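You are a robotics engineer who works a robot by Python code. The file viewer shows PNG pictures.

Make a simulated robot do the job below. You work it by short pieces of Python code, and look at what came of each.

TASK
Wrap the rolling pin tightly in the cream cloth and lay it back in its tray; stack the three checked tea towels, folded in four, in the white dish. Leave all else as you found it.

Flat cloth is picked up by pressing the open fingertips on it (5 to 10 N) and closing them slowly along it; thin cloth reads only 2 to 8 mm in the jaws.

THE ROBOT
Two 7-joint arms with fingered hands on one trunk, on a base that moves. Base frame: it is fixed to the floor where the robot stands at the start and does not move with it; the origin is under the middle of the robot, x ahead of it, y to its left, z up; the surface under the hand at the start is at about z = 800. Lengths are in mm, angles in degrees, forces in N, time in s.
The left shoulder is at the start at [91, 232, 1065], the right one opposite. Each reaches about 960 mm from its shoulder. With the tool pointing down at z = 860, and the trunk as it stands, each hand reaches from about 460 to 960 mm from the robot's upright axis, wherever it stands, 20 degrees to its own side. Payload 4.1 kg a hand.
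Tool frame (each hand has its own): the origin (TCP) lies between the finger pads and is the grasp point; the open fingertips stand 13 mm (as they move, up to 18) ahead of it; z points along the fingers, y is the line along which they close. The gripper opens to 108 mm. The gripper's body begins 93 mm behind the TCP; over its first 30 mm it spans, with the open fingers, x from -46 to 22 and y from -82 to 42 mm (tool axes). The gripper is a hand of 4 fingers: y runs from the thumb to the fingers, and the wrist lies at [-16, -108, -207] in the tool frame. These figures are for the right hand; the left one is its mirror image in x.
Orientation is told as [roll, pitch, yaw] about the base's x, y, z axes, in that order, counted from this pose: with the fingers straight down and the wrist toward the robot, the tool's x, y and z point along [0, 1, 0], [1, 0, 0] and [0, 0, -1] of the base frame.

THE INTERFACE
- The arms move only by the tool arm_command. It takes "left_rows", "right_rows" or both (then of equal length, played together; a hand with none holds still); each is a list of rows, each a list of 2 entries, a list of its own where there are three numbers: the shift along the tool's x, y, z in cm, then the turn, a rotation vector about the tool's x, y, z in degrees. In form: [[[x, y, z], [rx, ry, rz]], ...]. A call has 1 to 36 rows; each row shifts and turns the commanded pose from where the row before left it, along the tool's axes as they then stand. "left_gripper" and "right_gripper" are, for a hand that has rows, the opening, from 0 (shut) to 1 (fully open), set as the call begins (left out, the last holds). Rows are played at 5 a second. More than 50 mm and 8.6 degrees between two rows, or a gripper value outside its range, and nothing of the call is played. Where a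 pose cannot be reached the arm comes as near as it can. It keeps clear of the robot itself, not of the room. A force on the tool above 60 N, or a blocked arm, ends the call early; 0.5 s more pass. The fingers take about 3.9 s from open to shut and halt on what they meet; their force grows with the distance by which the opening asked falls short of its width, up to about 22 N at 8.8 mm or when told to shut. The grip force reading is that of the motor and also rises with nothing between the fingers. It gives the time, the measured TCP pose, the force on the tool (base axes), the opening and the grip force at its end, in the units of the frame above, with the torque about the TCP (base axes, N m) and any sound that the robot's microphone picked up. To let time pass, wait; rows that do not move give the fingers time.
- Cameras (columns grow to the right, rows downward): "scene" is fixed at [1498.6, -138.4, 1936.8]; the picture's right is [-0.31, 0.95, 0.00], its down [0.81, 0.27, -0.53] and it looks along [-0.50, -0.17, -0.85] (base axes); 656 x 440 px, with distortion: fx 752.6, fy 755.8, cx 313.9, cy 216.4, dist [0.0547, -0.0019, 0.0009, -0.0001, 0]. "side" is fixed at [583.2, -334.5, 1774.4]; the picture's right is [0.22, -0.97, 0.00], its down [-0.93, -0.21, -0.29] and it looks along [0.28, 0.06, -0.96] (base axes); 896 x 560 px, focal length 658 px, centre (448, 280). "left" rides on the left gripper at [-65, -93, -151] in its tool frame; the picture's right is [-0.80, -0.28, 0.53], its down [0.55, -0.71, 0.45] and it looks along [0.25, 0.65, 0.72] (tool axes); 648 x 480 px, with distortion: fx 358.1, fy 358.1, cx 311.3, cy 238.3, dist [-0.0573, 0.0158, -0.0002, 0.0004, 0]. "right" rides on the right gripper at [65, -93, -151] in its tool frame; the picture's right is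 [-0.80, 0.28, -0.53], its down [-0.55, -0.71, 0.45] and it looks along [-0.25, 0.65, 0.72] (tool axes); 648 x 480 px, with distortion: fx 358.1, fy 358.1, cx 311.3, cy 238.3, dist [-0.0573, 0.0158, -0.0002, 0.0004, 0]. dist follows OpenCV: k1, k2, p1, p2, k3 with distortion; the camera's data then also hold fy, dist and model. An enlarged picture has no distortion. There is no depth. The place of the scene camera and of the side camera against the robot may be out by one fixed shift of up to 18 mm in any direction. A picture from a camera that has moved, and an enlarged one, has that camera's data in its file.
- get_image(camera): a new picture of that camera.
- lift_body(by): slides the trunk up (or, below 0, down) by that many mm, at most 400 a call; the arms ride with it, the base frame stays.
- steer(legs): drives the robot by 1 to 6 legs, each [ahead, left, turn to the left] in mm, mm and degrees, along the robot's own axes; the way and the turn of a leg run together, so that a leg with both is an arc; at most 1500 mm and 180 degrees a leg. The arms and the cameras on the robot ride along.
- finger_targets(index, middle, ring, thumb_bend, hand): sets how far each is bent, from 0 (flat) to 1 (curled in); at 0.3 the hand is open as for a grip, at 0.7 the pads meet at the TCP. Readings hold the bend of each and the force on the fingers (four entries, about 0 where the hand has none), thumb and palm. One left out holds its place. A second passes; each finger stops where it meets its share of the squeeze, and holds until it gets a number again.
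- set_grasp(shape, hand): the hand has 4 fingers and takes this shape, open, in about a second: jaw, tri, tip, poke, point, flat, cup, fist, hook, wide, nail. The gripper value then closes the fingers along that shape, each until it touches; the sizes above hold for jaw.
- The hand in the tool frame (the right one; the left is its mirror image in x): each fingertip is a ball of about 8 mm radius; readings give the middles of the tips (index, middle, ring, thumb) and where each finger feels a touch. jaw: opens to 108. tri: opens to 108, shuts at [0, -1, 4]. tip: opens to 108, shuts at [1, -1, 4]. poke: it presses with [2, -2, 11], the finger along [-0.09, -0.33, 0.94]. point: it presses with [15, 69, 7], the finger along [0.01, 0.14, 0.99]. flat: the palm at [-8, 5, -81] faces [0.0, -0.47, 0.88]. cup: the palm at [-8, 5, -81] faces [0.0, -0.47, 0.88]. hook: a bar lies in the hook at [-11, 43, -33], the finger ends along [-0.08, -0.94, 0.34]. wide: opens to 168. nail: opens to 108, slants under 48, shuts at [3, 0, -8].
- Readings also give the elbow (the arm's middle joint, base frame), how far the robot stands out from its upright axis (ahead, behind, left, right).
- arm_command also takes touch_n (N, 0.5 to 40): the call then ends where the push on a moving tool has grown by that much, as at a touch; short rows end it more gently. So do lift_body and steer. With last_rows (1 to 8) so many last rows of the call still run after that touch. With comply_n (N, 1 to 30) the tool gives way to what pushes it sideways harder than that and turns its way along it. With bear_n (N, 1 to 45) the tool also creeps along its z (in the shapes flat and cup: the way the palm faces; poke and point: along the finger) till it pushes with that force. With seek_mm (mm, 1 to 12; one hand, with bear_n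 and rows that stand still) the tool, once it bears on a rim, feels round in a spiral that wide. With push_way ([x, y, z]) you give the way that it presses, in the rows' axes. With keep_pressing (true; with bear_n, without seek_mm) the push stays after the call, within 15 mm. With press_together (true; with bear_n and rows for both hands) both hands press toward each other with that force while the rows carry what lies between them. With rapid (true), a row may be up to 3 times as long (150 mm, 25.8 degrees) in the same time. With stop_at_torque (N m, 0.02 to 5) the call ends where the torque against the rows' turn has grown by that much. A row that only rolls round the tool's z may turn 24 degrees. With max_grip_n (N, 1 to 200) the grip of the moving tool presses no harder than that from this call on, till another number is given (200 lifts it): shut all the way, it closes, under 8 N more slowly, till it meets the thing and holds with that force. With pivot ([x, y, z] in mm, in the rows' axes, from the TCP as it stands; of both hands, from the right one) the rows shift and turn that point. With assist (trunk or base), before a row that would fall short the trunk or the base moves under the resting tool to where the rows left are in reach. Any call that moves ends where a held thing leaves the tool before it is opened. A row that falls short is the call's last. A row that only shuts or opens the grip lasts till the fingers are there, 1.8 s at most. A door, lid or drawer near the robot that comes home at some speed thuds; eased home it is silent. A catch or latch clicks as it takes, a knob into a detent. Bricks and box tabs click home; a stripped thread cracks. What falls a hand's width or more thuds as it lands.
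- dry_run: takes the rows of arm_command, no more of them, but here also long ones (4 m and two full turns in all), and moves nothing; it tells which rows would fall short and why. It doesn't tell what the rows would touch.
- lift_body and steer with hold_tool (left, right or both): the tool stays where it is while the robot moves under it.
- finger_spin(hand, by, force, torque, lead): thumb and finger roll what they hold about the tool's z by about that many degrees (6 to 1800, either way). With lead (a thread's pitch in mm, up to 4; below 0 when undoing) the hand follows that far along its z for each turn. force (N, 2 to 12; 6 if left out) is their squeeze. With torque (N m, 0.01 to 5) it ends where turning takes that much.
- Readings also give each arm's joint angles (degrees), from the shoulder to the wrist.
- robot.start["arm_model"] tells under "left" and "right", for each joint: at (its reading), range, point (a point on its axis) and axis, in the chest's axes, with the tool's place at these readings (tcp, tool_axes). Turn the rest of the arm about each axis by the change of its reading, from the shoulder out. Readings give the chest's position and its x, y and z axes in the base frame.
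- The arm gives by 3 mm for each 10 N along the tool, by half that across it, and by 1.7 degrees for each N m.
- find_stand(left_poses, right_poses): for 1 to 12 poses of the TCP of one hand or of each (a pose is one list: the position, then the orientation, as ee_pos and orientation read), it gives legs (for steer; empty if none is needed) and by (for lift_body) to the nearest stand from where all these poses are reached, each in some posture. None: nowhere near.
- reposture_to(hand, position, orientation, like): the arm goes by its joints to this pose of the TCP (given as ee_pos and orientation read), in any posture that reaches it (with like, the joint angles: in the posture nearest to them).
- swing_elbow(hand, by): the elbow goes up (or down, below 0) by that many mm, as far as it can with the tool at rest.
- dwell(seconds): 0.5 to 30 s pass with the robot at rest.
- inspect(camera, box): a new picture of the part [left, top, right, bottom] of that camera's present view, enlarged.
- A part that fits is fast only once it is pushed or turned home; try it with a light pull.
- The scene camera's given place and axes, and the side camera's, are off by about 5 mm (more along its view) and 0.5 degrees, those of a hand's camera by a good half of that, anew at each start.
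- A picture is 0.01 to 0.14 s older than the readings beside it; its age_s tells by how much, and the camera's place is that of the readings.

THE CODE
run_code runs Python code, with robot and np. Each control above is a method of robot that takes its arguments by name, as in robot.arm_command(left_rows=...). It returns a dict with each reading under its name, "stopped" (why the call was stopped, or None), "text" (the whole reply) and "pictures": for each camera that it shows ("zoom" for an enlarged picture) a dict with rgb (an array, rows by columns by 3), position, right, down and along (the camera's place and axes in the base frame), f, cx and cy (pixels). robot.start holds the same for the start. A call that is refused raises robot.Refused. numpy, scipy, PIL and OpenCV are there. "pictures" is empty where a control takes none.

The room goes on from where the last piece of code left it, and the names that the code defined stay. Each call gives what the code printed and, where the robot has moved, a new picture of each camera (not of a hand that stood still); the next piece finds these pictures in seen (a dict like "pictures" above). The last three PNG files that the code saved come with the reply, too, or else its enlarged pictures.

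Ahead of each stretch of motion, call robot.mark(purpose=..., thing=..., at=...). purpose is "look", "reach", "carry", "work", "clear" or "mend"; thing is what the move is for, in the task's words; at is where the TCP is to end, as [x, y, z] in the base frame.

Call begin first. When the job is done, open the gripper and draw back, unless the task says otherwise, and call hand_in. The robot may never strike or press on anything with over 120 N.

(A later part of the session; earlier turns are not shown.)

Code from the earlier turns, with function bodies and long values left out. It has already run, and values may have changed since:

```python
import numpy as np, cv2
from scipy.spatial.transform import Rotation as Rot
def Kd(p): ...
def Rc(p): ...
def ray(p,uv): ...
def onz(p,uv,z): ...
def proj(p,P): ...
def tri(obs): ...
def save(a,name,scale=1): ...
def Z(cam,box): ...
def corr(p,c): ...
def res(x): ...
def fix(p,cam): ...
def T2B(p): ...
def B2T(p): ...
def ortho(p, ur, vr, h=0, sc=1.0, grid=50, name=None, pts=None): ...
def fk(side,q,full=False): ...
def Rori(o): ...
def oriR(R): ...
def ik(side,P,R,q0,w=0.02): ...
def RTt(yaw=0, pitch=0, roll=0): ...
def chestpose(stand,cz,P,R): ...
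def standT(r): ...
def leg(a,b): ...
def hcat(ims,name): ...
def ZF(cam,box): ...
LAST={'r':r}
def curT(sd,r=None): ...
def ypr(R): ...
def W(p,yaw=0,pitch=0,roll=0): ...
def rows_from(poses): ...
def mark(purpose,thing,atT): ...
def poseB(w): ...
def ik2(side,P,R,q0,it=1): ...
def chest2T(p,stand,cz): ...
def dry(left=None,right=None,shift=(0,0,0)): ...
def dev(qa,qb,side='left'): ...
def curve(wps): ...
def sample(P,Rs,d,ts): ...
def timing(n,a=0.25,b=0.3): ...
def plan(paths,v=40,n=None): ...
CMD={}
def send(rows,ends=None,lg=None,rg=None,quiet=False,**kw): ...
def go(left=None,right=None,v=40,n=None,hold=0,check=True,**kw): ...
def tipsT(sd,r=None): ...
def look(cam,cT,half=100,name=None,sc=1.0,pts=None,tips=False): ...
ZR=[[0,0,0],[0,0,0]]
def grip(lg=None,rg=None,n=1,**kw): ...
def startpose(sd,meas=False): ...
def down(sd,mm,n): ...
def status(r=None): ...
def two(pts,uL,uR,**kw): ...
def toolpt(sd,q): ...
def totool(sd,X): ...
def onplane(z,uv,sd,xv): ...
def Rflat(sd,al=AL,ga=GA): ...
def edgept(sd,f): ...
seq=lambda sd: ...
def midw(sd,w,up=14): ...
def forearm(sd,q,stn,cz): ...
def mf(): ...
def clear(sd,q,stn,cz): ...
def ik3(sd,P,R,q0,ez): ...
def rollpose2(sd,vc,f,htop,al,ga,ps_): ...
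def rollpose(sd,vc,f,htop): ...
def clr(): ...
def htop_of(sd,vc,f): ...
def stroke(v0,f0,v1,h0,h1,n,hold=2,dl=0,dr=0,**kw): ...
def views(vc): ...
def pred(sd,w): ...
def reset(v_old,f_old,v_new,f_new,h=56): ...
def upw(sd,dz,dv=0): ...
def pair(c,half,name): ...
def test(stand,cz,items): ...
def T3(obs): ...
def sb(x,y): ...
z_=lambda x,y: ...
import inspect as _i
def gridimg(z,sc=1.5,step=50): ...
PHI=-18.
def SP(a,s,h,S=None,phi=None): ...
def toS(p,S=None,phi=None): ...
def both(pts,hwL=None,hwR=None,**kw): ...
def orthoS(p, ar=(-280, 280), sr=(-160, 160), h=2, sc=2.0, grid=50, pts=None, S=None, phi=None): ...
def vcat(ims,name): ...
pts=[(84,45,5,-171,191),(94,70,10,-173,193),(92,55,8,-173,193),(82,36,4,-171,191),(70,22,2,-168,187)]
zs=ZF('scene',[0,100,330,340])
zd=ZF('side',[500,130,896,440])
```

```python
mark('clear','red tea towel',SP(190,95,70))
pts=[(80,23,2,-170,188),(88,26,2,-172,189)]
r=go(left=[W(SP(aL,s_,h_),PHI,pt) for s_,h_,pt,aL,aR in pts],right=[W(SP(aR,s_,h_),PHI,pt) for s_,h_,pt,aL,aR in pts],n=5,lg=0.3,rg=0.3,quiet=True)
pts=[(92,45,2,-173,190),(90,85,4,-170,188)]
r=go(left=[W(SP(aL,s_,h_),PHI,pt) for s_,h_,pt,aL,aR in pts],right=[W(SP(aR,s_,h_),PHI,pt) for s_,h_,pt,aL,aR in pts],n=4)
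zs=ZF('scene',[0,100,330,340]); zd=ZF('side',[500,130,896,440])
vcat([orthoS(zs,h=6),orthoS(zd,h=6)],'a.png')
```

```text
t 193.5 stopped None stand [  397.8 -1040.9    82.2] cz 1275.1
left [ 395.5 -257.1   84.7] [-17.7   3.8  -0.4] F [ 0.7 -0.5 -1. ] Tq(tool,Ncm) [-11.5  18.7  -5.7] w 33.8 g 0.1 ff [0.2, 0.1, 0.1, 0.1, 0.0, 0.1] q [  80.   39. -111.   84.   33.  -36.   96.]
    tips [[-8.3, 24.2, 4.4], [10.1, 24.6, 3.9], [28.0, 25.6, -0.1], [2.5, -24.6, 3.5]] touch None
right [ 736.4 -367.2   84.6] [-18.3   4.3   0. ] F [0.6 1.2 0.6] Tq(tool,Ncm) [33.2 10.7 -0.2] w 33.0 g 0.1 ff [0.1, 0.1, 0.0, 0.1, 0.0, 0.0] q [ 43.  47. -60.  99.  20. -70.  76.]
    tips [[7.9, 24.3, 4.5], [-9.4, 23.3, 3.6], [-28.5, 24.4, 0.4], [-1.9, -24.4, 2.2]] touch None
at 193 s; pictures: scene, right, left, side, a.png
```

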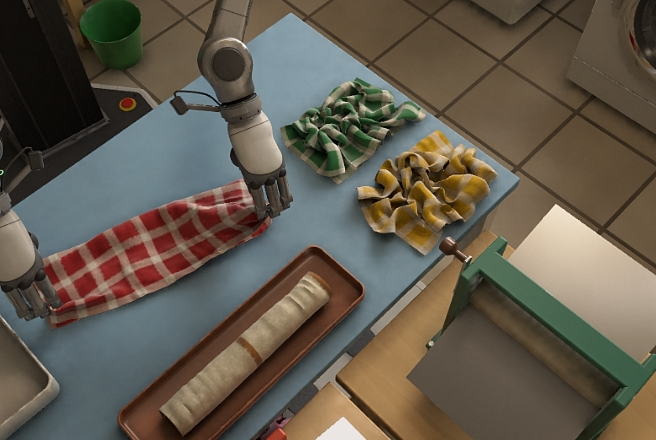

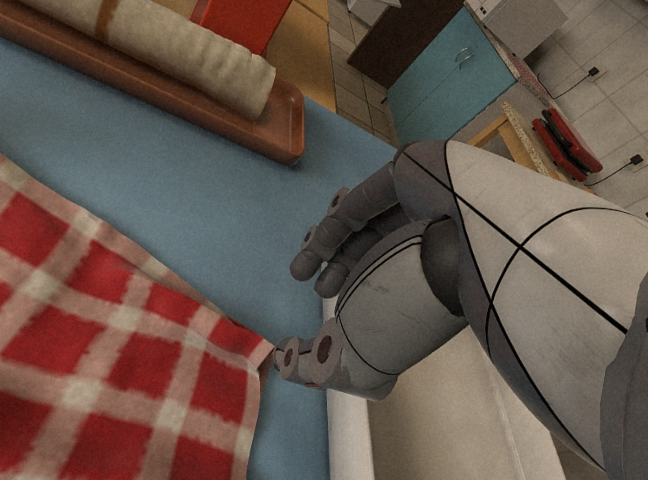

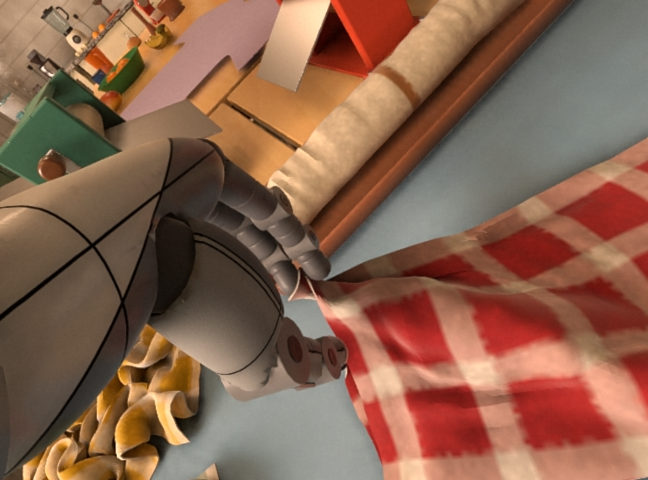

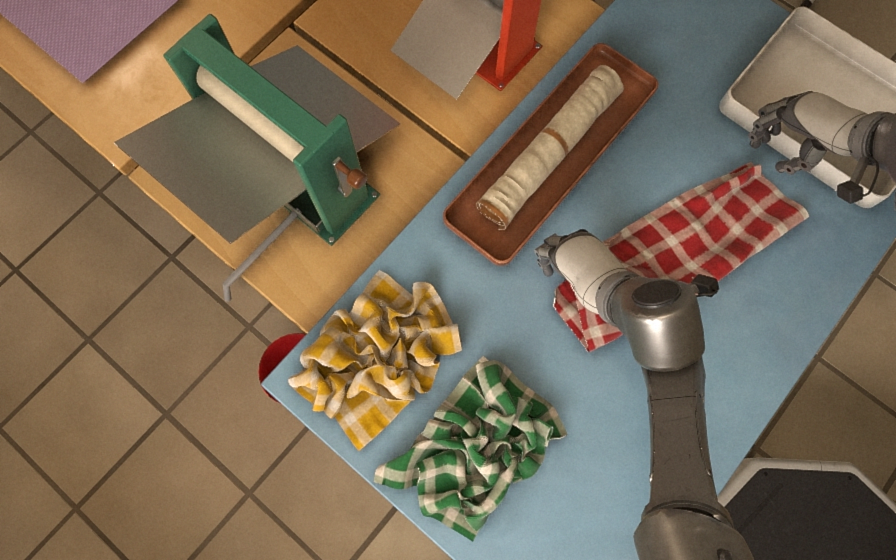

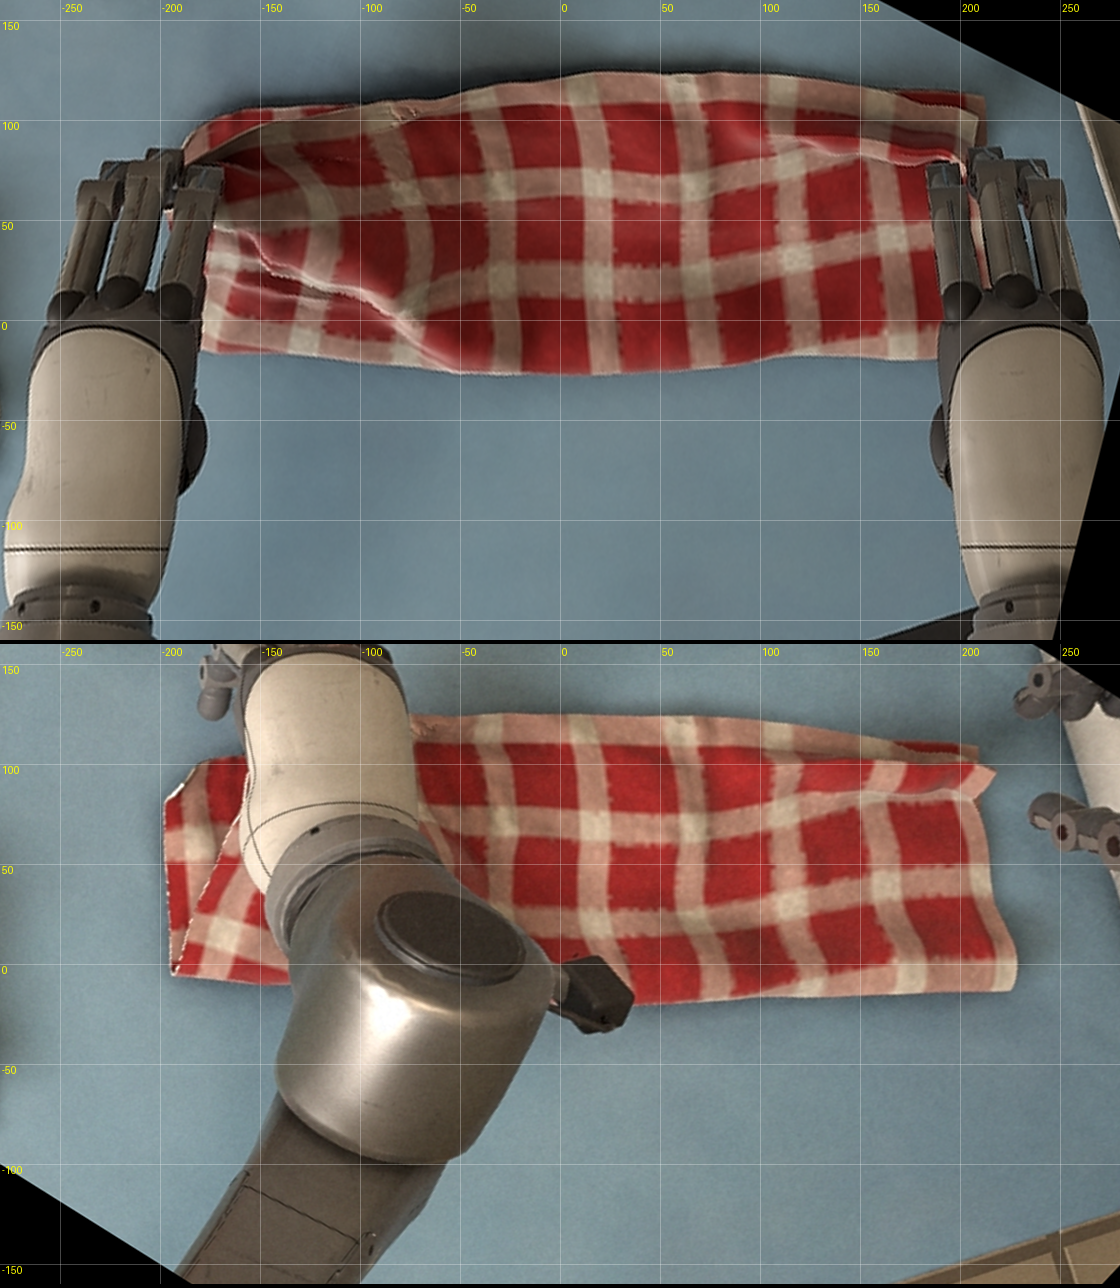

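```python
pl,Rl=curT('left')
zl=look('left',pl+Rl@np.array([0,24,0]),40,sc=1.4,tips=True)
zs2=look('scene',pl+Rl@np.array([0,24,0]),60,sc=1.5,tips=True)
hcat([zl['I'],zs2['I']],'a.png')
zr=look('right',pl+[0,10,-20],90,sc=1.5,name='b.png')
```

```text
Traceback (most recent call last):
  File "code107", line 5, in <module>
    zr=look('right',pl+[0,10,-20],90,sc=1.5,name='b.png')
  File "code28", line 9, in look
    z=ZF(cam,box)
  File "code19", line 7, in ZF
    def ZF(cam,box): return fix(Z(cam,box),cam)
                                ~^^^^^^^^^
  File "code4", line 3, in Z
    return robot.inspect(camera=cam,box=box)['pictures']['zoom']
           ~~~~~~~~~~~~~^^^^^^^^^^^^^^^^^^^^
Refused: -9719 is not a number from 0 to 648
at 193 s; pictures: a.png
```

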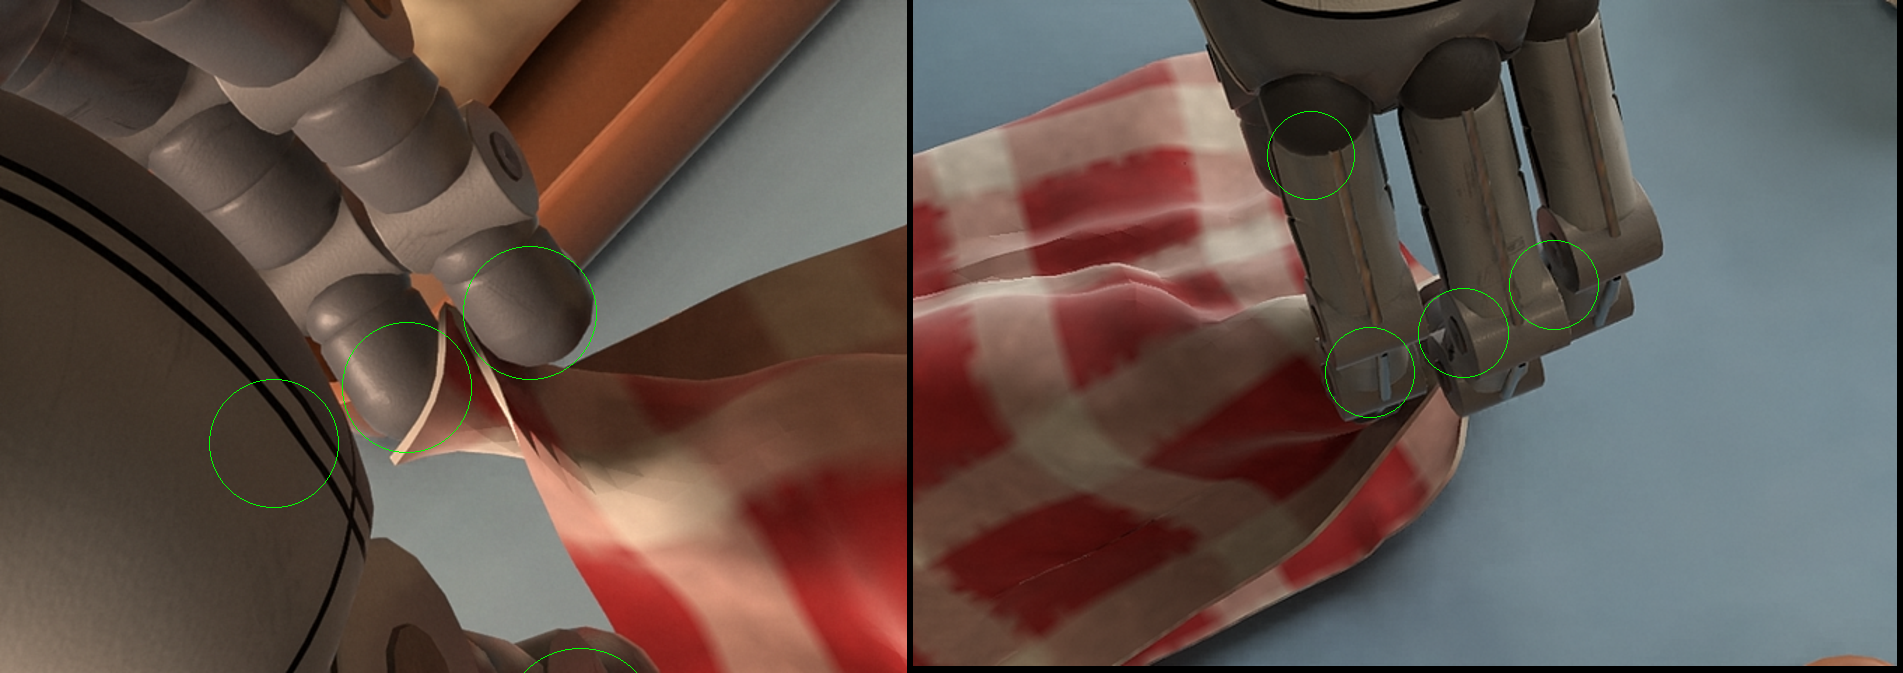

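```python
mark('mend','red tea towel',SP(-182,72,24))
r=go(left=[W(SP(-176,74,55),PHI,3),W(SP(-183,72,25),PHI,2)],n=5,quiet=True)
print(r['left_bend'])
r=robot.finger_targets(middle=0.42,ring=0.42,hand='left'); LAST['r']=r; status()
pl,Rl=curT('left')
zl=look('left',pl+Rl@np.array([0,24,0]),60,sc=1.4,tips=True)
zs2=look('scene',pl+Rl@np.array([0,24,0]),70,sc=1.5,tips=True)
hcat([zl['I'],zs2['I']],'a.png')
```

```text
[0.58, 0.58, 0.58, 0.57]
t 195.9 stopped None stand [  397.8 -1040.9    82.2] cz 1275.1
left [ 378.5 -269.8   25.4] [-18.2   2.1   0.4] F [ 1.9 -0.2  0.7] Tq(tool,Ncm) [ 33.3  41.4 -26.3] w 35.0 g 0.2 ff [0.0, 0.0, 0.1, 0.0, 0.0, 0.0] q [  74.   38. -110.   80.   29.  -34.   95.]
    tips [[-8.3, 24.2, 4.4], [9.4, 45.0, 4.0], [28.2, 46.2, 0.0], [2.5, -24.6, 3.5]] touch None
right [ 736.5 -368.1   84.9] [-18.3   4.2  -0. ] F [0.8 0.3 0.4] Tq(tool,Ncm) [26.2 22.5 -7.4] w 33.0 g 0.1 ff [0.0, 0.1, 0.0, 0.1, 0.0, 0.1] q [ 43.  47. -60.  99.  20. -70.  76.]
    tips [[7.9, 24.3, 4.5], [-9.4, 23.3, 3.6], [-28.5, 24.4, 0.4], [-1.9, -24.4, 2.2]] touch None
at 196 s; pictures: scene, left, side, a.png
```

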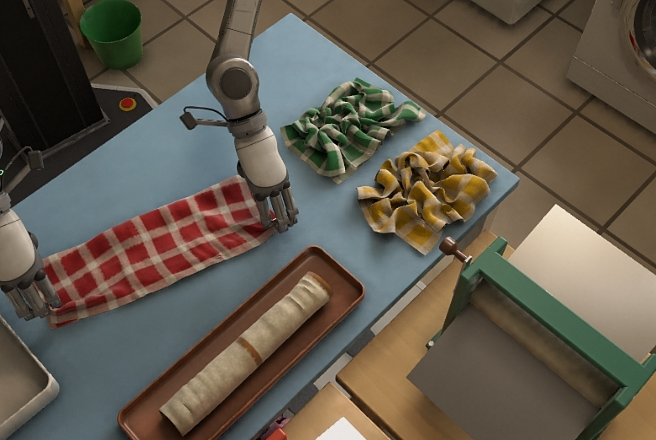

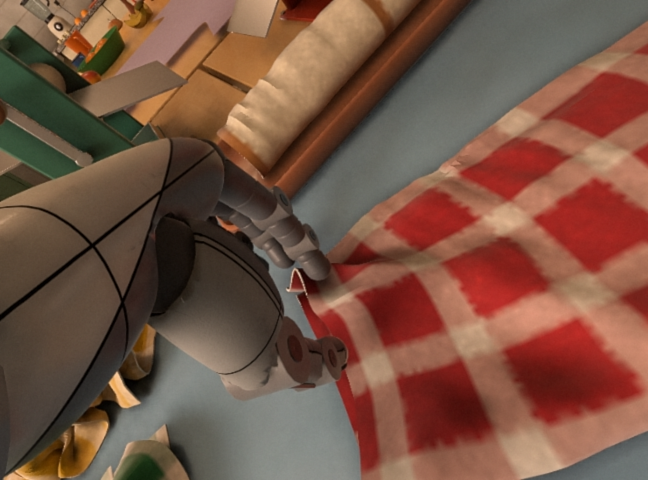

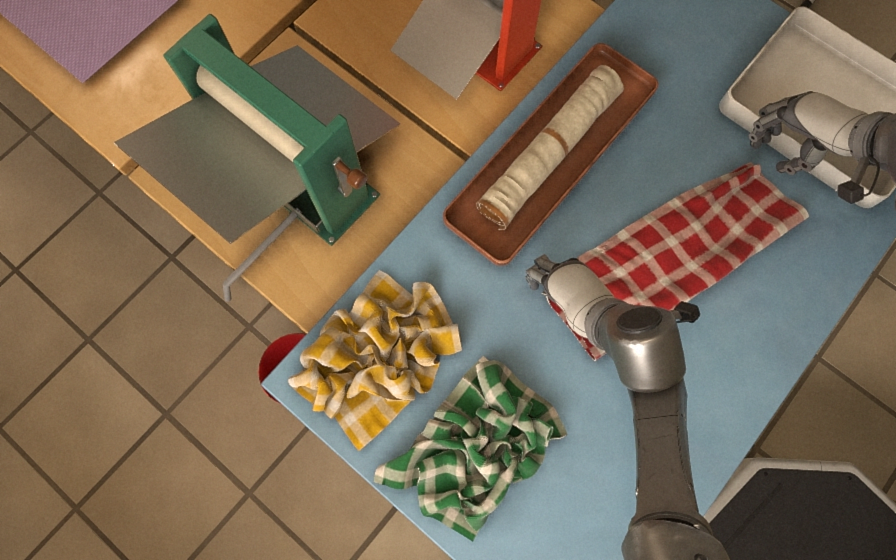

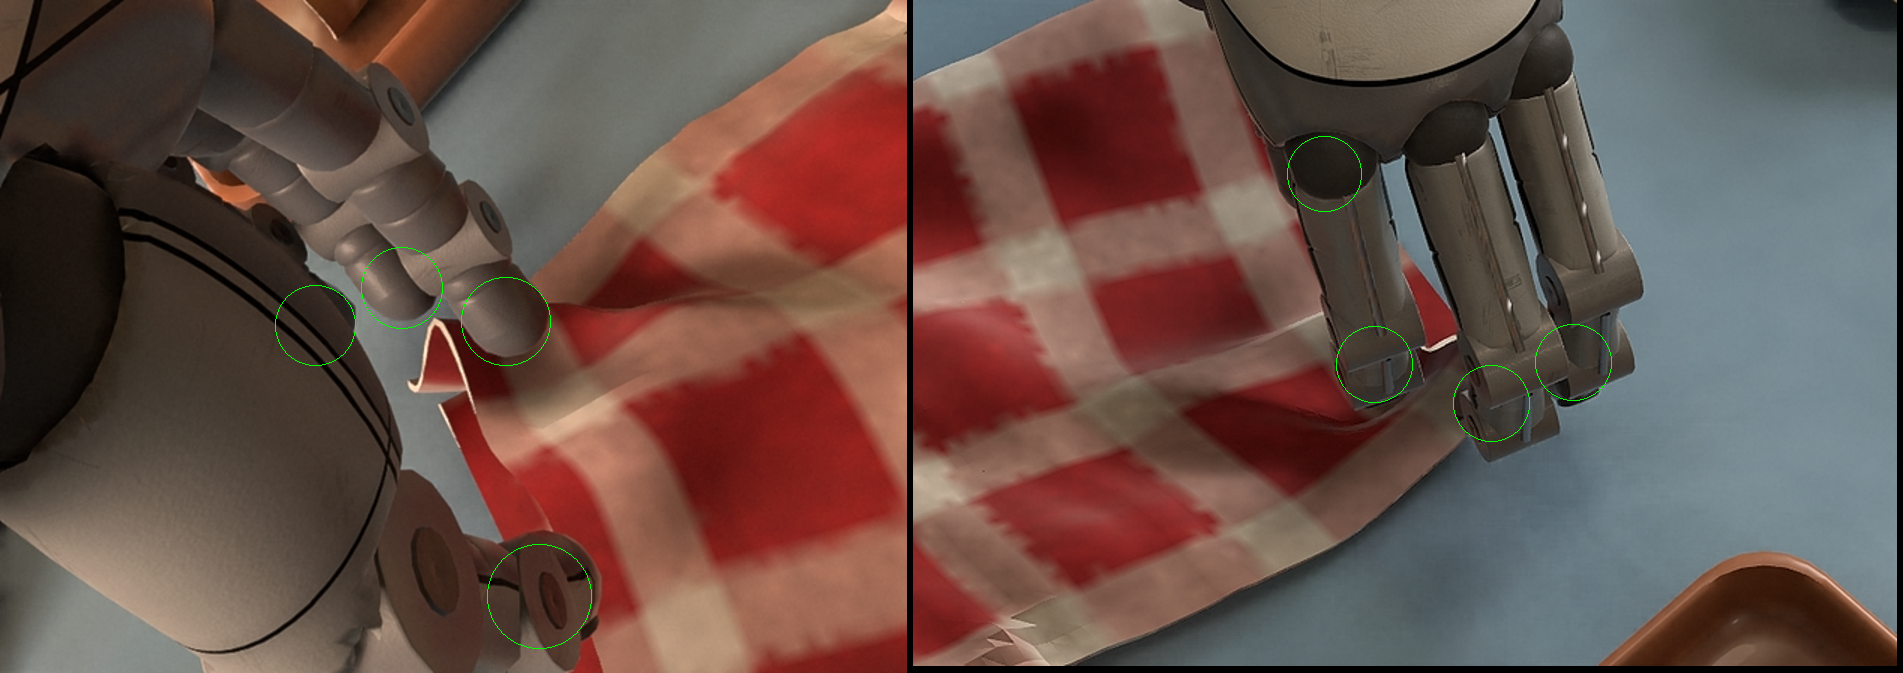

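```python
TOE=20
for st,cz in [((820,-1020,105),1274),((860,-1020,110),1274),((860,-1020,110),1220),((900,-1030,112),1220)]:
    test(st,cz,[('left',SP(7,-2,16).round(),(90+PHI-TOE,0)),('right',SP(7,98,16).round(),(90+PHI+TOE,0)),
      ('left',SP(7,-2,220).round(),(90+PHI-TOE,0)),('right',SP(7,98,220).round(),(90+PHI+TOE,0)),
      ('left',(872,-510,230),(-TOE,0)),('right',(972,-510,230),(TOE,0)),('left',(872,-325,28),(-TOE,0)),('right',(972,-325,28),(TOE,0))])
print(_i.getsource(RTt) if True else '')
```

```text
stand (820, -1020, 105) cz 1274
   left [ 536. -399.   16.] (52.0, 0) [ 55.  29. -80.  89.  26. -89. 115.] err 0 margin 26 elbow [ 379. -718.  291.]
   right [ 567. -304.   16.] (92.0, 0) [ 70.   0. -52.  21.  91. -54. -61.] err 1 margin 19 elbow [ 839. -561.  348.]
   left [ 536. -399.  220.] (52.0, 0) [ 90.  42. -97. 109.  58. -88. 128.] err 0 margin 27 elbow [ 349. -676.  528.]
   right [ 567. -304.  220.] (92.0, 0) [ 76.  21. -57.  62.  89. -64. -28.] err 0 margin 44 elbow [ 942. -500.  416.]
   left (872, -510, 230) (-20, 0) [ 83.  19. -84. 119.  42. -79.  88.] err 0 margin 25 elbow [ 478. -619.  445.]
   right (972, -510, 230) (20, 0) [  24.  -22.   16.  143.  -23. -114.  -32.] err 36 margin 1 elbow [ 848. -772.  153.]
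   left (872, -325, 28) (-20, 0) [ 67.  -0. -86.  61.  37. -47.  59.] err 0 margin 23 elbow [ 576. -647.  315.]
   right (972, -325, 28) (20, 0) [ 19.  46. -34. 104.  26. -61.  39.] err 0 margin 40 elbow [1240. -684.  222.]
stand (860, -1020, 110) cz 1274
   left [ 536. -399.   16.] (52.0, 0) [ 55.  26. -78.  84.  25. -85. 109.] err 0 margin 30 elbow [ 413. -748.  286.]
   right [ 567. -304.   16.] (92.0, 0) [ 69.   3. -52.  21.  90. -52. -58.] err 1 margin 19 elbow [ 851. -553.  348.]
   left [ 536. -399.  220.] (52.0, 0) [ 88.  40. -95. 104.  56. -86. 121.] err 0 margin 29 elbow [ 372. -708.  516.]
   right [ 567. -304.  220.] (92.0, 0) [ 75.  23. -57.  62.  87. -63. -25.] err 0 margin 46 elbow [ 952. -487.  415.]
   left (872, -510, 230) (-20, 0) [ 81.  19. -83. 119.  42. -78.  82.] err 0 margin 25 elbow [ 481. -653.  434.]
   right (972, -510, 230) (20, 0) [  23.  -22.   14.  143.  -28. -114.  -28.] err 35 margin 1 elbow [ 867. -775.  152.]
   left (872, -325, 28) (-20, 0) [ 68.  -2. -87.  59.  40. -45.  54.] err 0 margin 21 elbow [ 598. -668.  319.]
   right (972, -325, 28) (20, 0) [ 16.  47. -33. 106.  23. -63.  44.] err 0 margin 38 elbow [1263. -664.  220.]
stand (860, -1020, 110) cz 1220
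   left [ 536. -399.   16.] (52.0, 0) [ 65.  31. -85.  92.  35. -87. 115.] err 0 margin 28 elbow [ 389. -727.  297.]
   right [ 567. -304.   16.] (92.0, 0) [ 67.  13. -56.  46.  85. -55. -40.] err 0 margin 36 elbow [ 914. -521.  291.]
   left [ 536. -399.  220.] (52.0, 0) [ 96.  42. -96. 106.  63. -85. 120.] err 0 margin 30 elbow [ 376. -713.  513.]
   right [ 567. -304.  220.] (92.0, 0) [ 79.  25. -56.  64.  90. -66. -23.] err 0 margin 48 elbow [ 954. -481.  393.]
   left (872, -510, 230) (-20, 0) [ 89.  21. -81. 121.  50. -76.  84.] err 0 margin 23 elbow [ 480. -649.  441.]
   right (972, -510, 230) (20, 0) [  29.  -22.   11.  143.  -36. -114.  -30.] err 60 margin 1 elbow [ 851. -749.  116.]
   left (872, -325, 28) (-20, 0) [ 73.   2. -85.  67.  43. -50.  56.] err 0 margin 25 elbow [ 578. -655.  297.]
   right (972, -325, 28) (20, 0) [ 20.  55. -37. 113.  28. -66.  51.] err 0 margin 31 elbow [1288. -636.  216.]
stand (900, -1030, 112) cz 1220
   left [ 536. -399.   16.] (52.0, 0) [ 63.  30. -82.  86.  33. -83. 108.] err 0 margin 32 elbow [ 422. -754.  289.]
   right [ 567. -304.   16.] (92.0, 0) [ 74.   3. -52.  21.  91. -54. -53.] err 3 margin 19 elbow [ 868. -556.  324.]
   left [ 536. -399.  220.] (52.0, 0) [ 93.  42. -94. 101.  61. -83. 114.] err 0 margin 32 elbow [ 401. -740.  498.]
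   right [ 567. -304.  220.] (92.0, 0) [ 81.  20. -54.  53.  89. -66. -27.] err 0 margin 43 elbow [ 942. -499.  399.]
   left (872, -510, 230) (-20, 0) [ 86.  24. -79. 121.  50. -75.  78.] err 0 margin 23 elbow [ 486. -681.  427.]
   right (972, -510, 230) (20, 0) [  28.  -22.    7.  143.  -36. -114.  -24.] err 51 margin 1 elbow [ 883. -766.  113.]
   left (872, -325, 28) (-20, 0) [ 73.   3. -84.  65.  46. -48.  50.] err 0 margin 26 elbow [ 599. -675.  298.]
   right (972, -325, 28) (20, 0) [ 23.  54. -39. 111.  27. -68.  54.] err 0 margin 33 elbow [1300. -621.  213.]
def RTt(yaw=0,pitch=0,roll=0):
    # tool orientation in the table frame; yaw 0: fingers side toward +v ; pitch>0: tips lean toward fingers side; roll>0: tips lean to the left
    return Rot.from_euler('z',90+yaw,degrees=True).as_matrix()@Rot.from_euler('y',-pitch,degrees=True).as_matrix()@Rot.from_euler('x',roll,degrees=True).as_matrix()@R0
at 196 s; pictures: none, as the robot has not moved
```

```python
for st,cz in [((850,-1010,120),1274),((830,-1010,118),1274),((880,-1010,125),1274)]:
    test(st,cz,[('left',SP(7,-2,16).round(),(90+PHI-TOE,0)),('right',SP(7,98,16).round(),(90+PHI+TOE,0))])
for st,cz in [((922,-1060,90),1274),((880,-1050,87),1274)]:
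    test(st,cz,[('left',(872,-510,220),(-TOE,10)),('right',(972,-510,220),(TOE,10)),('left',(872,-325,28),(-TOE,0)),('right',(972,-325,28),(TOE,0))])
```

```text
stand (850, -1010, 120) cz 1274
   left [ 536. -399.   16.] (52.0, 0) [ 60.  13. -82.  75.  25. -82. 105.] err 0 margin 33 elbow [ 435. -762.  287.]
   right [ 567. -304.   16.] (92.0, 0) [ 54.  29. -56.  64.  79. -49. -30.] err 0 margin 52 elbow [ 945. -481.  301.]
stand (830, -1010, 118) cz 1274
   left [ 536. -399.   16.] (52.0, 0) [ 59.  14. -82.  77.  26. -84. 108.] err 0 margin 31 elbow [ 418. -751.  287.]
   right [ 567. -304.   16.] (92.0, 0) [ 54.  29. -57.  65.  80. -50. -31.] err 0 margin 52 elbow [ 942. -486.  300.]
stand (880, -1010, 125) cz 1274
   left [ 536. -399.   16.] (52.0, 0) [ 62.   9. -82.  68.  26. -77. 101.] err 0 margin 32 elbow [ 470. -780.  292.]
   right [ 567. -304.   16.] (92.0, 0) [ 53.  33. -56.  65.  78. -48. -27.] err 0 margin 56 elbow [ 954. -468.  302.]
stand (922, -1060, 90) cz 1274
   left (872, -510, 220) (-20, 10) [ 51.  43. -65. 135.  20. -86.  73.] err 0 margin 9 elbow [ 483. -686.  317.]
   right (972, -510, 220) (20, 10) [ 50.  44. -65. 135.  20. -85.  72.] err 0 margin 9 elbow [1361. -688.  318.]
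   left (872, -325, 28) (-20, 0) [ 55.  29. -74.  80.  32. -51.  56.] err 0 margin 52 elbow [ 575. -651.  296.]
   right (972, -325, 28) (20, 0) [ 55.  29. -73.  80.  33. -51.  56.] err 0 margin 52 elbow [1268. -651.  297.]
stand (880, -1050, 87) cz 1274
   left (872, -510, 220) (-20, 10) [ 53.  41. -69. 136.  18. -90.  79.] err 0 margin 8 elbow [ 478. -640.  323.]
   right (972, -510, 220) (20, 10) [ 47.  46. -62. 137.  21. -83.  68.] err 0 margin 7 elbow [1354. -718.  314.]
   left (872, -325, 28) (-20, 0) [ 54.  29. -74.  82.  29. -54.  61.] err 0 margin 52 elbow [ 553. -626.  293.]
   right (972, -325, 28) (20, 0) [ 54.  31. -73.  81.  34. -49.  53.] err 0 margin 54 elbow [1256. -664.  298.]
at 196 s; pictures: none, as the robot has not moved
```

```python
mark('clear','red tea towel',SP(-175,72,85))
r=go(left=[W(SP(-184,73,50),PHI,2),W(SP(-175,72,85),PHI+5,2)],n=4,quiet=True)
zs=ZF('scene',[0,100,330,340]); zd=ZF('side',[500,130,896,440])
vcat([orthoS(zs,h=6),orthoS(zd,h=6)],'a.png')
zl=look('left',SP(-170,80,8),70,sc=1.4,name='b.png')
```

```text
at 197 s; pictures: scene, left, side, a.png, b.png
```

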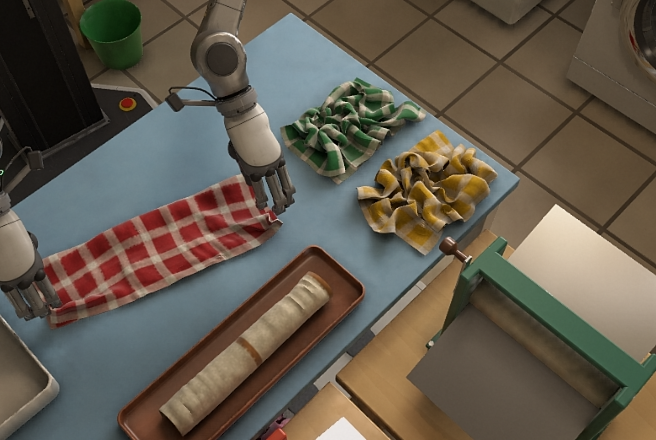

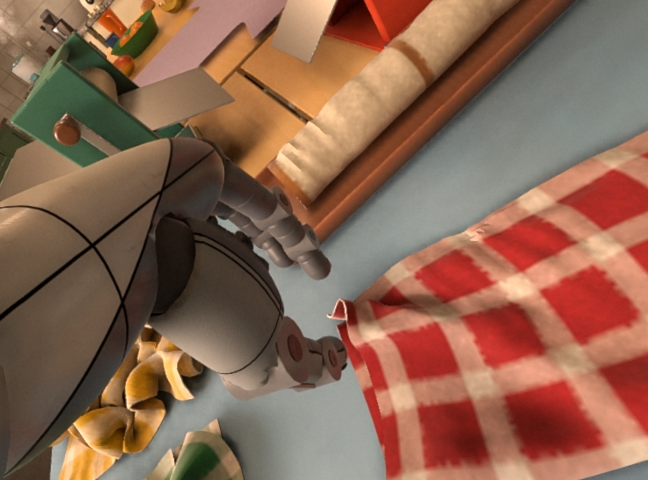

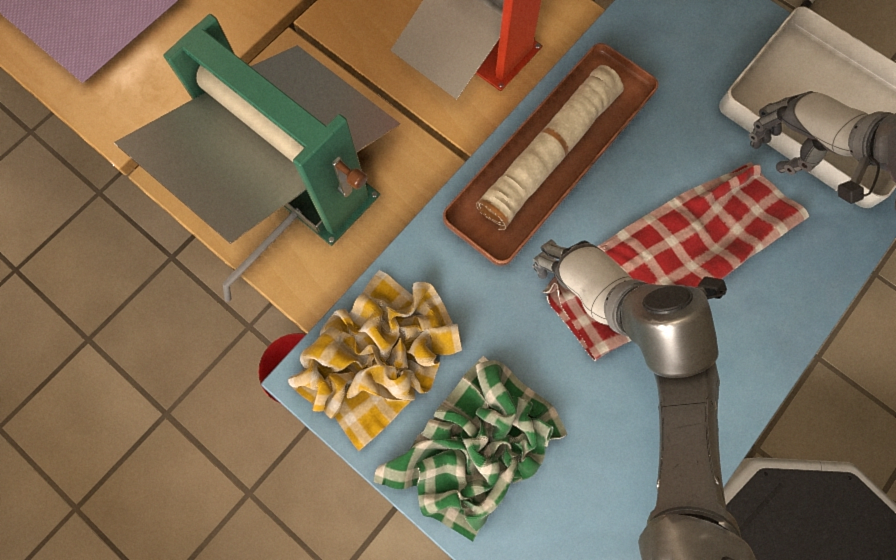

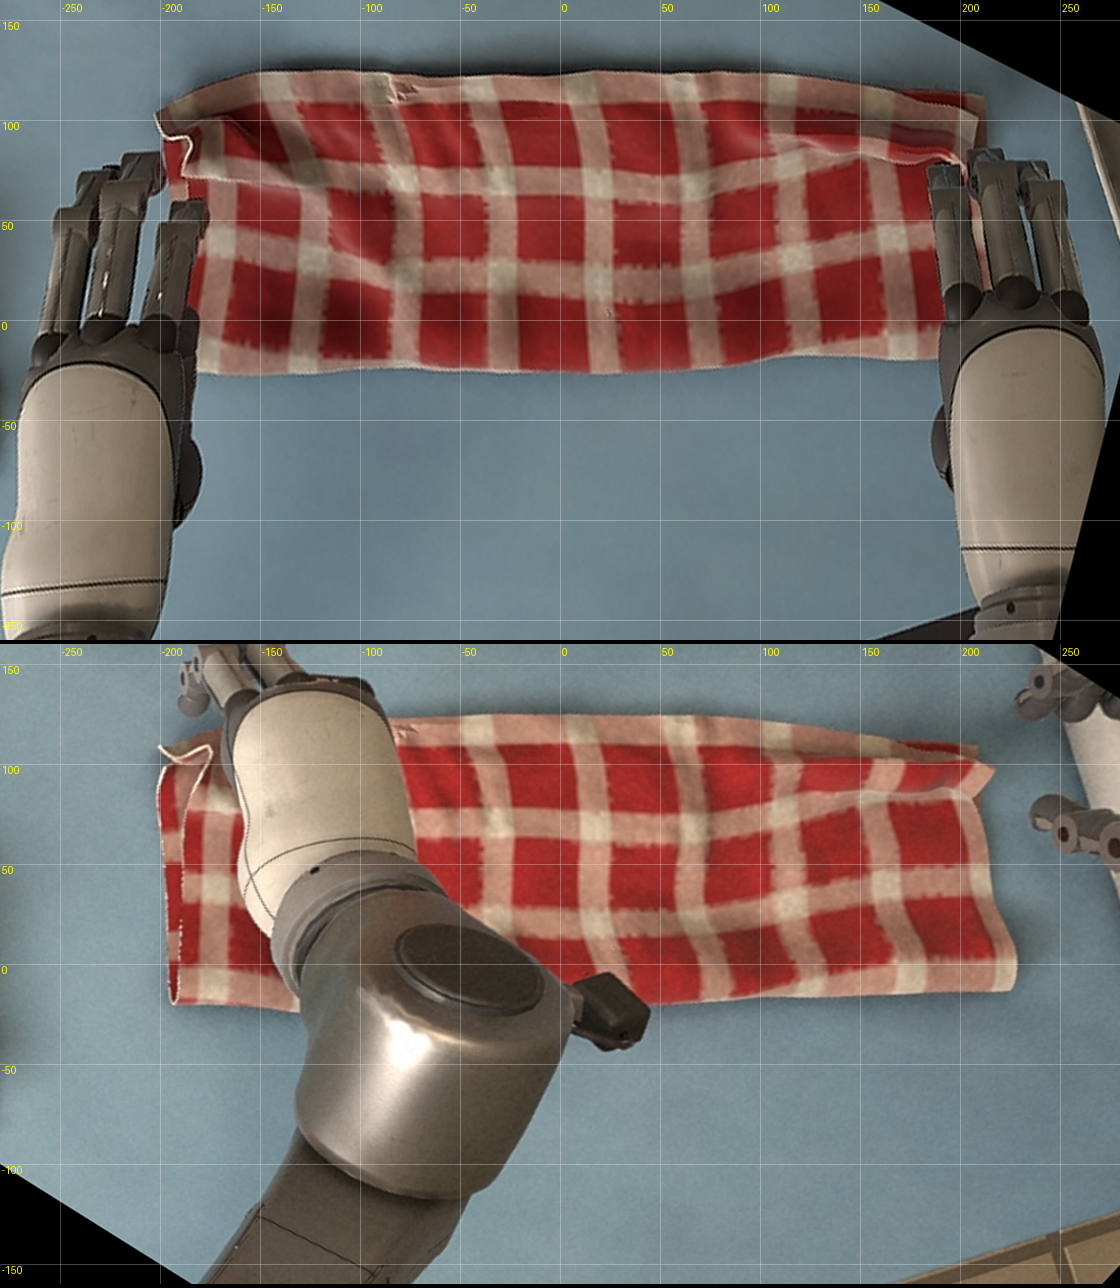

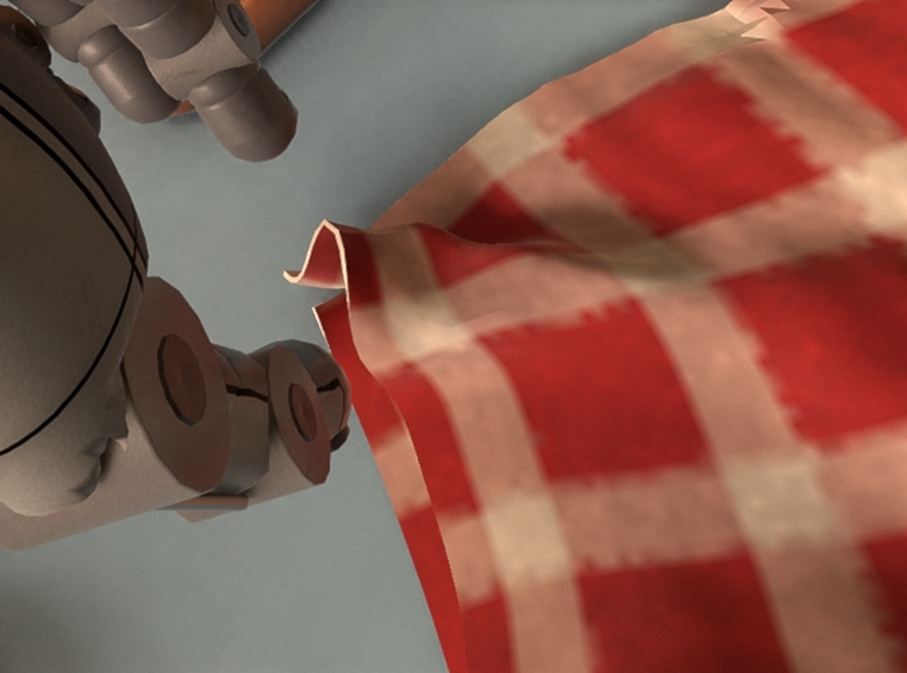

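```python
def rel(w,stFrom,stTo):
    # a table pose as seen from stFrom, carried to stTo
    p,R=w; d=np.radians(stTo[2]-stFrom[2]); Rz=Rot.from_euler('z',d).as_matrix()
    return (np.array([stTo[0],stTo[1],0])+Rz@(p-np.array([stFrom[0],stFrom[1],0])),Rz@R)
ST2=(830,-1020,118); cur=standT(LAST['r'])
AC=9; SL,SR=-3,96
wl=W(SP(AC,SL-12,95),90+PHI-TOE,0,-2); wr=W(SP(AC,SR+12,95),90+PHI+TOE,0,2)
a,b=rel(wl,ST2,cur),rel(wr,ST2,cur); print(a[0],ypr(a[1]),b[0],ypr(b[1]))
print('right z axis',wr[1][:,2],'toward left hand?',(wl[0]-wr[0])/np.linalg.norm(wl[0]-wr[0]))
mark('reach','red tea towel',SP(AC,SR,18))
r=go(left=[a],right=[b],v=30,lg=56/108,rg=56/108)
r=robot.steer(legs=[leg(standT(LAST['r']),ST2)]); LAST['r']=r; CMD.clear(); status()
zd=ZF('side',[500,60,896,440]); gridimg(zd,1.4).save('a.png')
```

```text
[ 513.3 -374.6   95. ] [16.2 -0.  -2. ] [ 612.5 -301.9   95. ] [56.2 -0.   2. ]
right z axis [ 0. -0. -1.] toward left hand? [-0.3 -1.   0. ]
t 200.4 stopped None stand [  397.8 -1040.9    82.2] cz 1273.5
left [ 512.8 -374.5   94.8] [15.9 -0.  -1.7] F [-0.   0.9  0.1] Tq(tool,Ncm) [ 24.8  25.7 -14.7] w 55.5 g 0.0 ff [0.0, 0.0, 0.0, 0.0, 0.0, 0.0] q [  83.   23. -103.   94.   47.  -77.  127.]
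    tips [[-8.4, 36.5, 4.4], [10.5, 36.5, 3.5], [28.5, 36.1, -0.1], [2.9, -36.4, 3.2]] touch None
right [ 612.2 -301.2   94.6] [56.2  0.1  2. ] F [0.8 1.7 0.2] Tq(tool,Ncm) [  6.4  16.  -13.8] w 54.5 g 0.1 ff [0.0, 0.0, 0.0, 0.0, 0.1, 0.1] q [ 66.  37. -69.  70.  95. -47. -28.]
    tips [[7.6, 35.6, 4.1], [-10.5, 36.1, 3.7], [-28.1, 35.9, -0.1], [-3.0, -36.1, 3.2]] touch None
t 203.2 stopped None stand [  838.5 -1014.3   118. ] cz 1273.5
left [ 541.3 -413.6   94.4] [51.5 -0.  -1.8] F [ 0.8  0.8 -0.3] Tq(tool,Ncm) [ -7.9  25.3 -19.8] w 55.5 g 0.0 ff [0.0, 0.0, 0.0, 0.1, 0.0, 0.1] q [  83.   23. -103.   94.   47.  -77.  127.]
    tips [[-8.4, 36.5, 4.4], [10.5, 36.5, 3.5], [28.5, 36.1, -0.1], [2.9, -36.4, 3.2]] touch None
right [ 579.3 -295.5   95.2] [91.8 -0.   1.9] F [0.3 0.6 0.1] Tq(tool,Ncm) [ -3.   11.5 -14.1] w 54.5 g 0.0 ff [0.1, 0.0, 0.1, 0.1, 0.0, 0.0] q [ 66.  37. -69.  70.  95. -47. -27.]
    tips [[7.6, 35.6, 4.1], [-10.5, 36.1, 3.7], [-28.1, 35.9, -0.1], [-3.0, -36.1, 3.2]] touch None
at 203 s; pictures: scene, right, left, side, a.png
```

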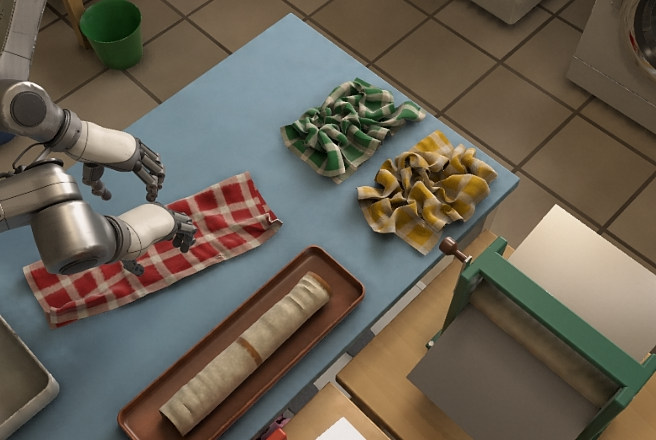

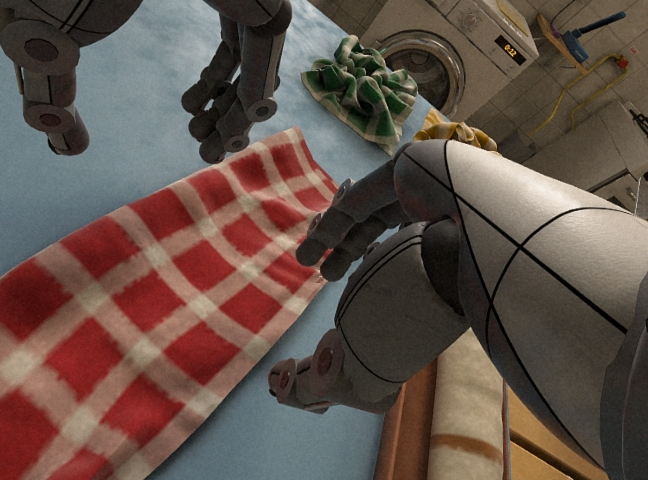

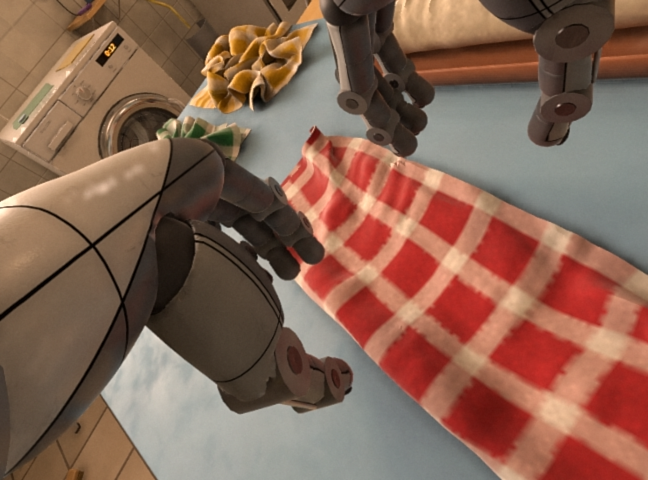

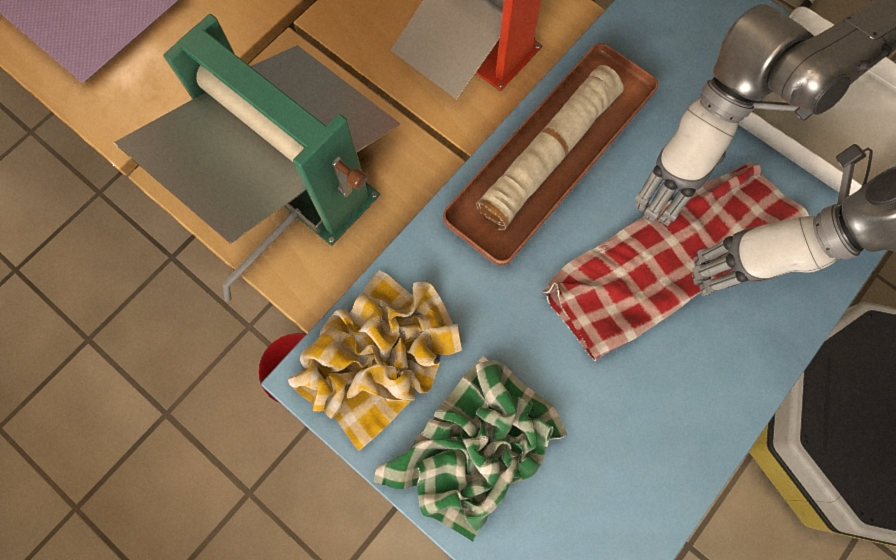

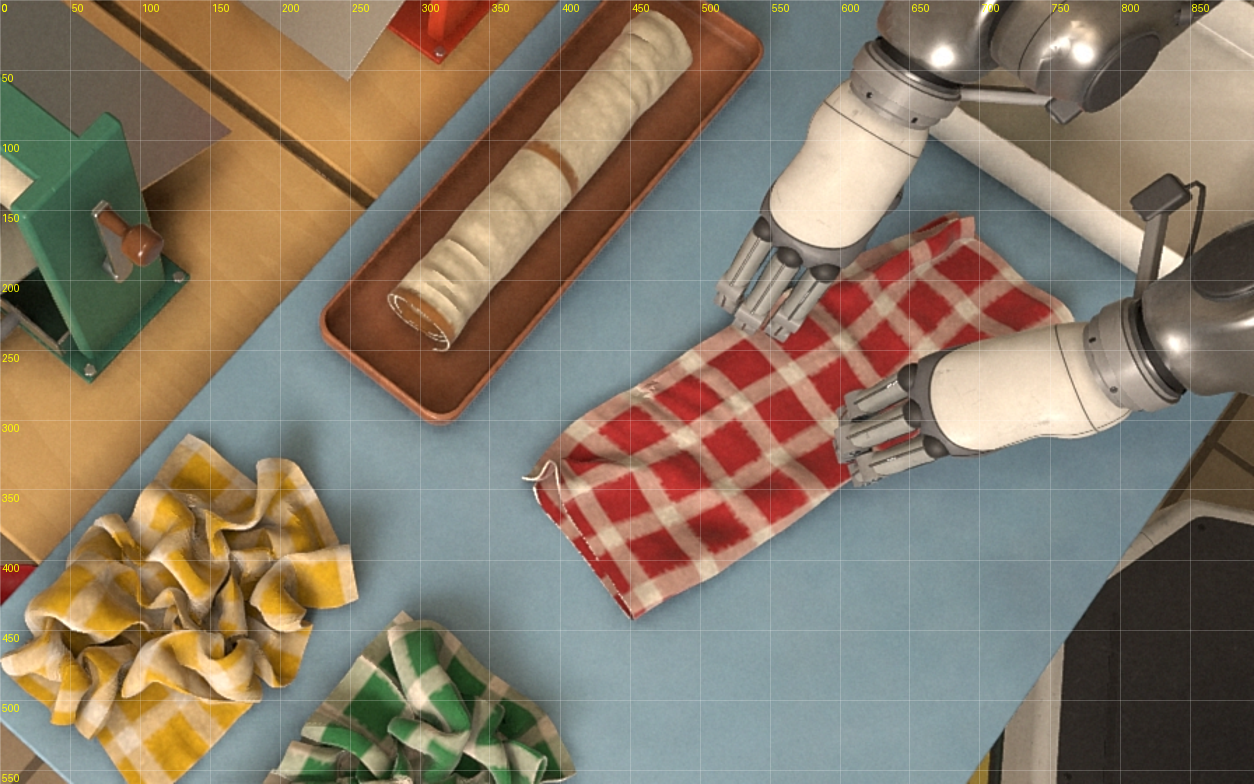

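```python
TOE=18.5
def pin(sd,s_,h_,a_=None,pt=0,toe=None,ro=2):
    toe=TOE if toe is None else toe; sg=-1 if sd=='left' else 1
    return W(SP(AC if a_ is None else a_,s_,h_),90+PHI+sg*toe,pt,sg*ro)
r=go(left=[pin('left',SL,48),pin('left',SL,19)],right=[pin('right',SR,48),pin('right',SR,19)],n=6,quiet=True)
r=send({'left':[ZR]*5,'right':[ZR]*5},bear_n=9)
zl=look('right',SP(AC,45,10),100,sc=1.4,tips=True); zr=look('left',SP(AC,50,10),100,sc=1.4,tips=True)
hcat([zr['I'],zl['I']],'a.png')
for sd in('left','right'): print([toS(q).round(1) for q in tipsT(sd)])
```

```text
t 207.0 stopped None stand [  838.6 -1014.2   118. ] cz 1273.4
left [ 537.6 -399.8   12.6] [53.5  0.5 -1.8] F [1.7 0.  9.6] Tq(tool,Ncm) [-40.7  20.1 -12.6] w 55.5 g 0.1 ff [0.0, 0.0, 0.0, 0.1, 0.0, 0.0] q [  76.   16. -106.   80.   42.  -72.  128.]
    tips [[-8.1, 34.1, 4.5], [10.5, 35.1, 4.7], [28.5, 36.1, -0.1], [2.9, -36.4, 3.2]] touch None
right [ 567.8 -307.    12.9] [90.7  0.2  2. ] F [-0.6  0.   8.8] Tq(tool,Ncm) [  9.2  19.4 -24.6] w 55.5 g 0.0 ff [0.1, 0.0, 0.1, 0.1, 0.1, 0.0] q [ 61.  29. -69.  59.  93. -43. -33.]
    tips [[7.6, 35.6, 4.1], [-10.5, 36.1, 3.7], [-28.1, 35.9, -0.1], [-3.0, -36.1, 3.2]] touch None
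[array([-21.1,  16.4,   8.7]), array([-27.9,  -0.9,   7.9]), array([-34.6, -17.8,  12.1]), array([ 42.3, -16.4,   9. ])]
[array([-22.5,  76.6,   9.2]), array([-28.8,  93.6,   9. ]), array([-34.3, 110.4,  12.1]), array([ 42. , 109.7,   9.5])]
at 207 s; pictures: scene, right, left, side, a.png
```

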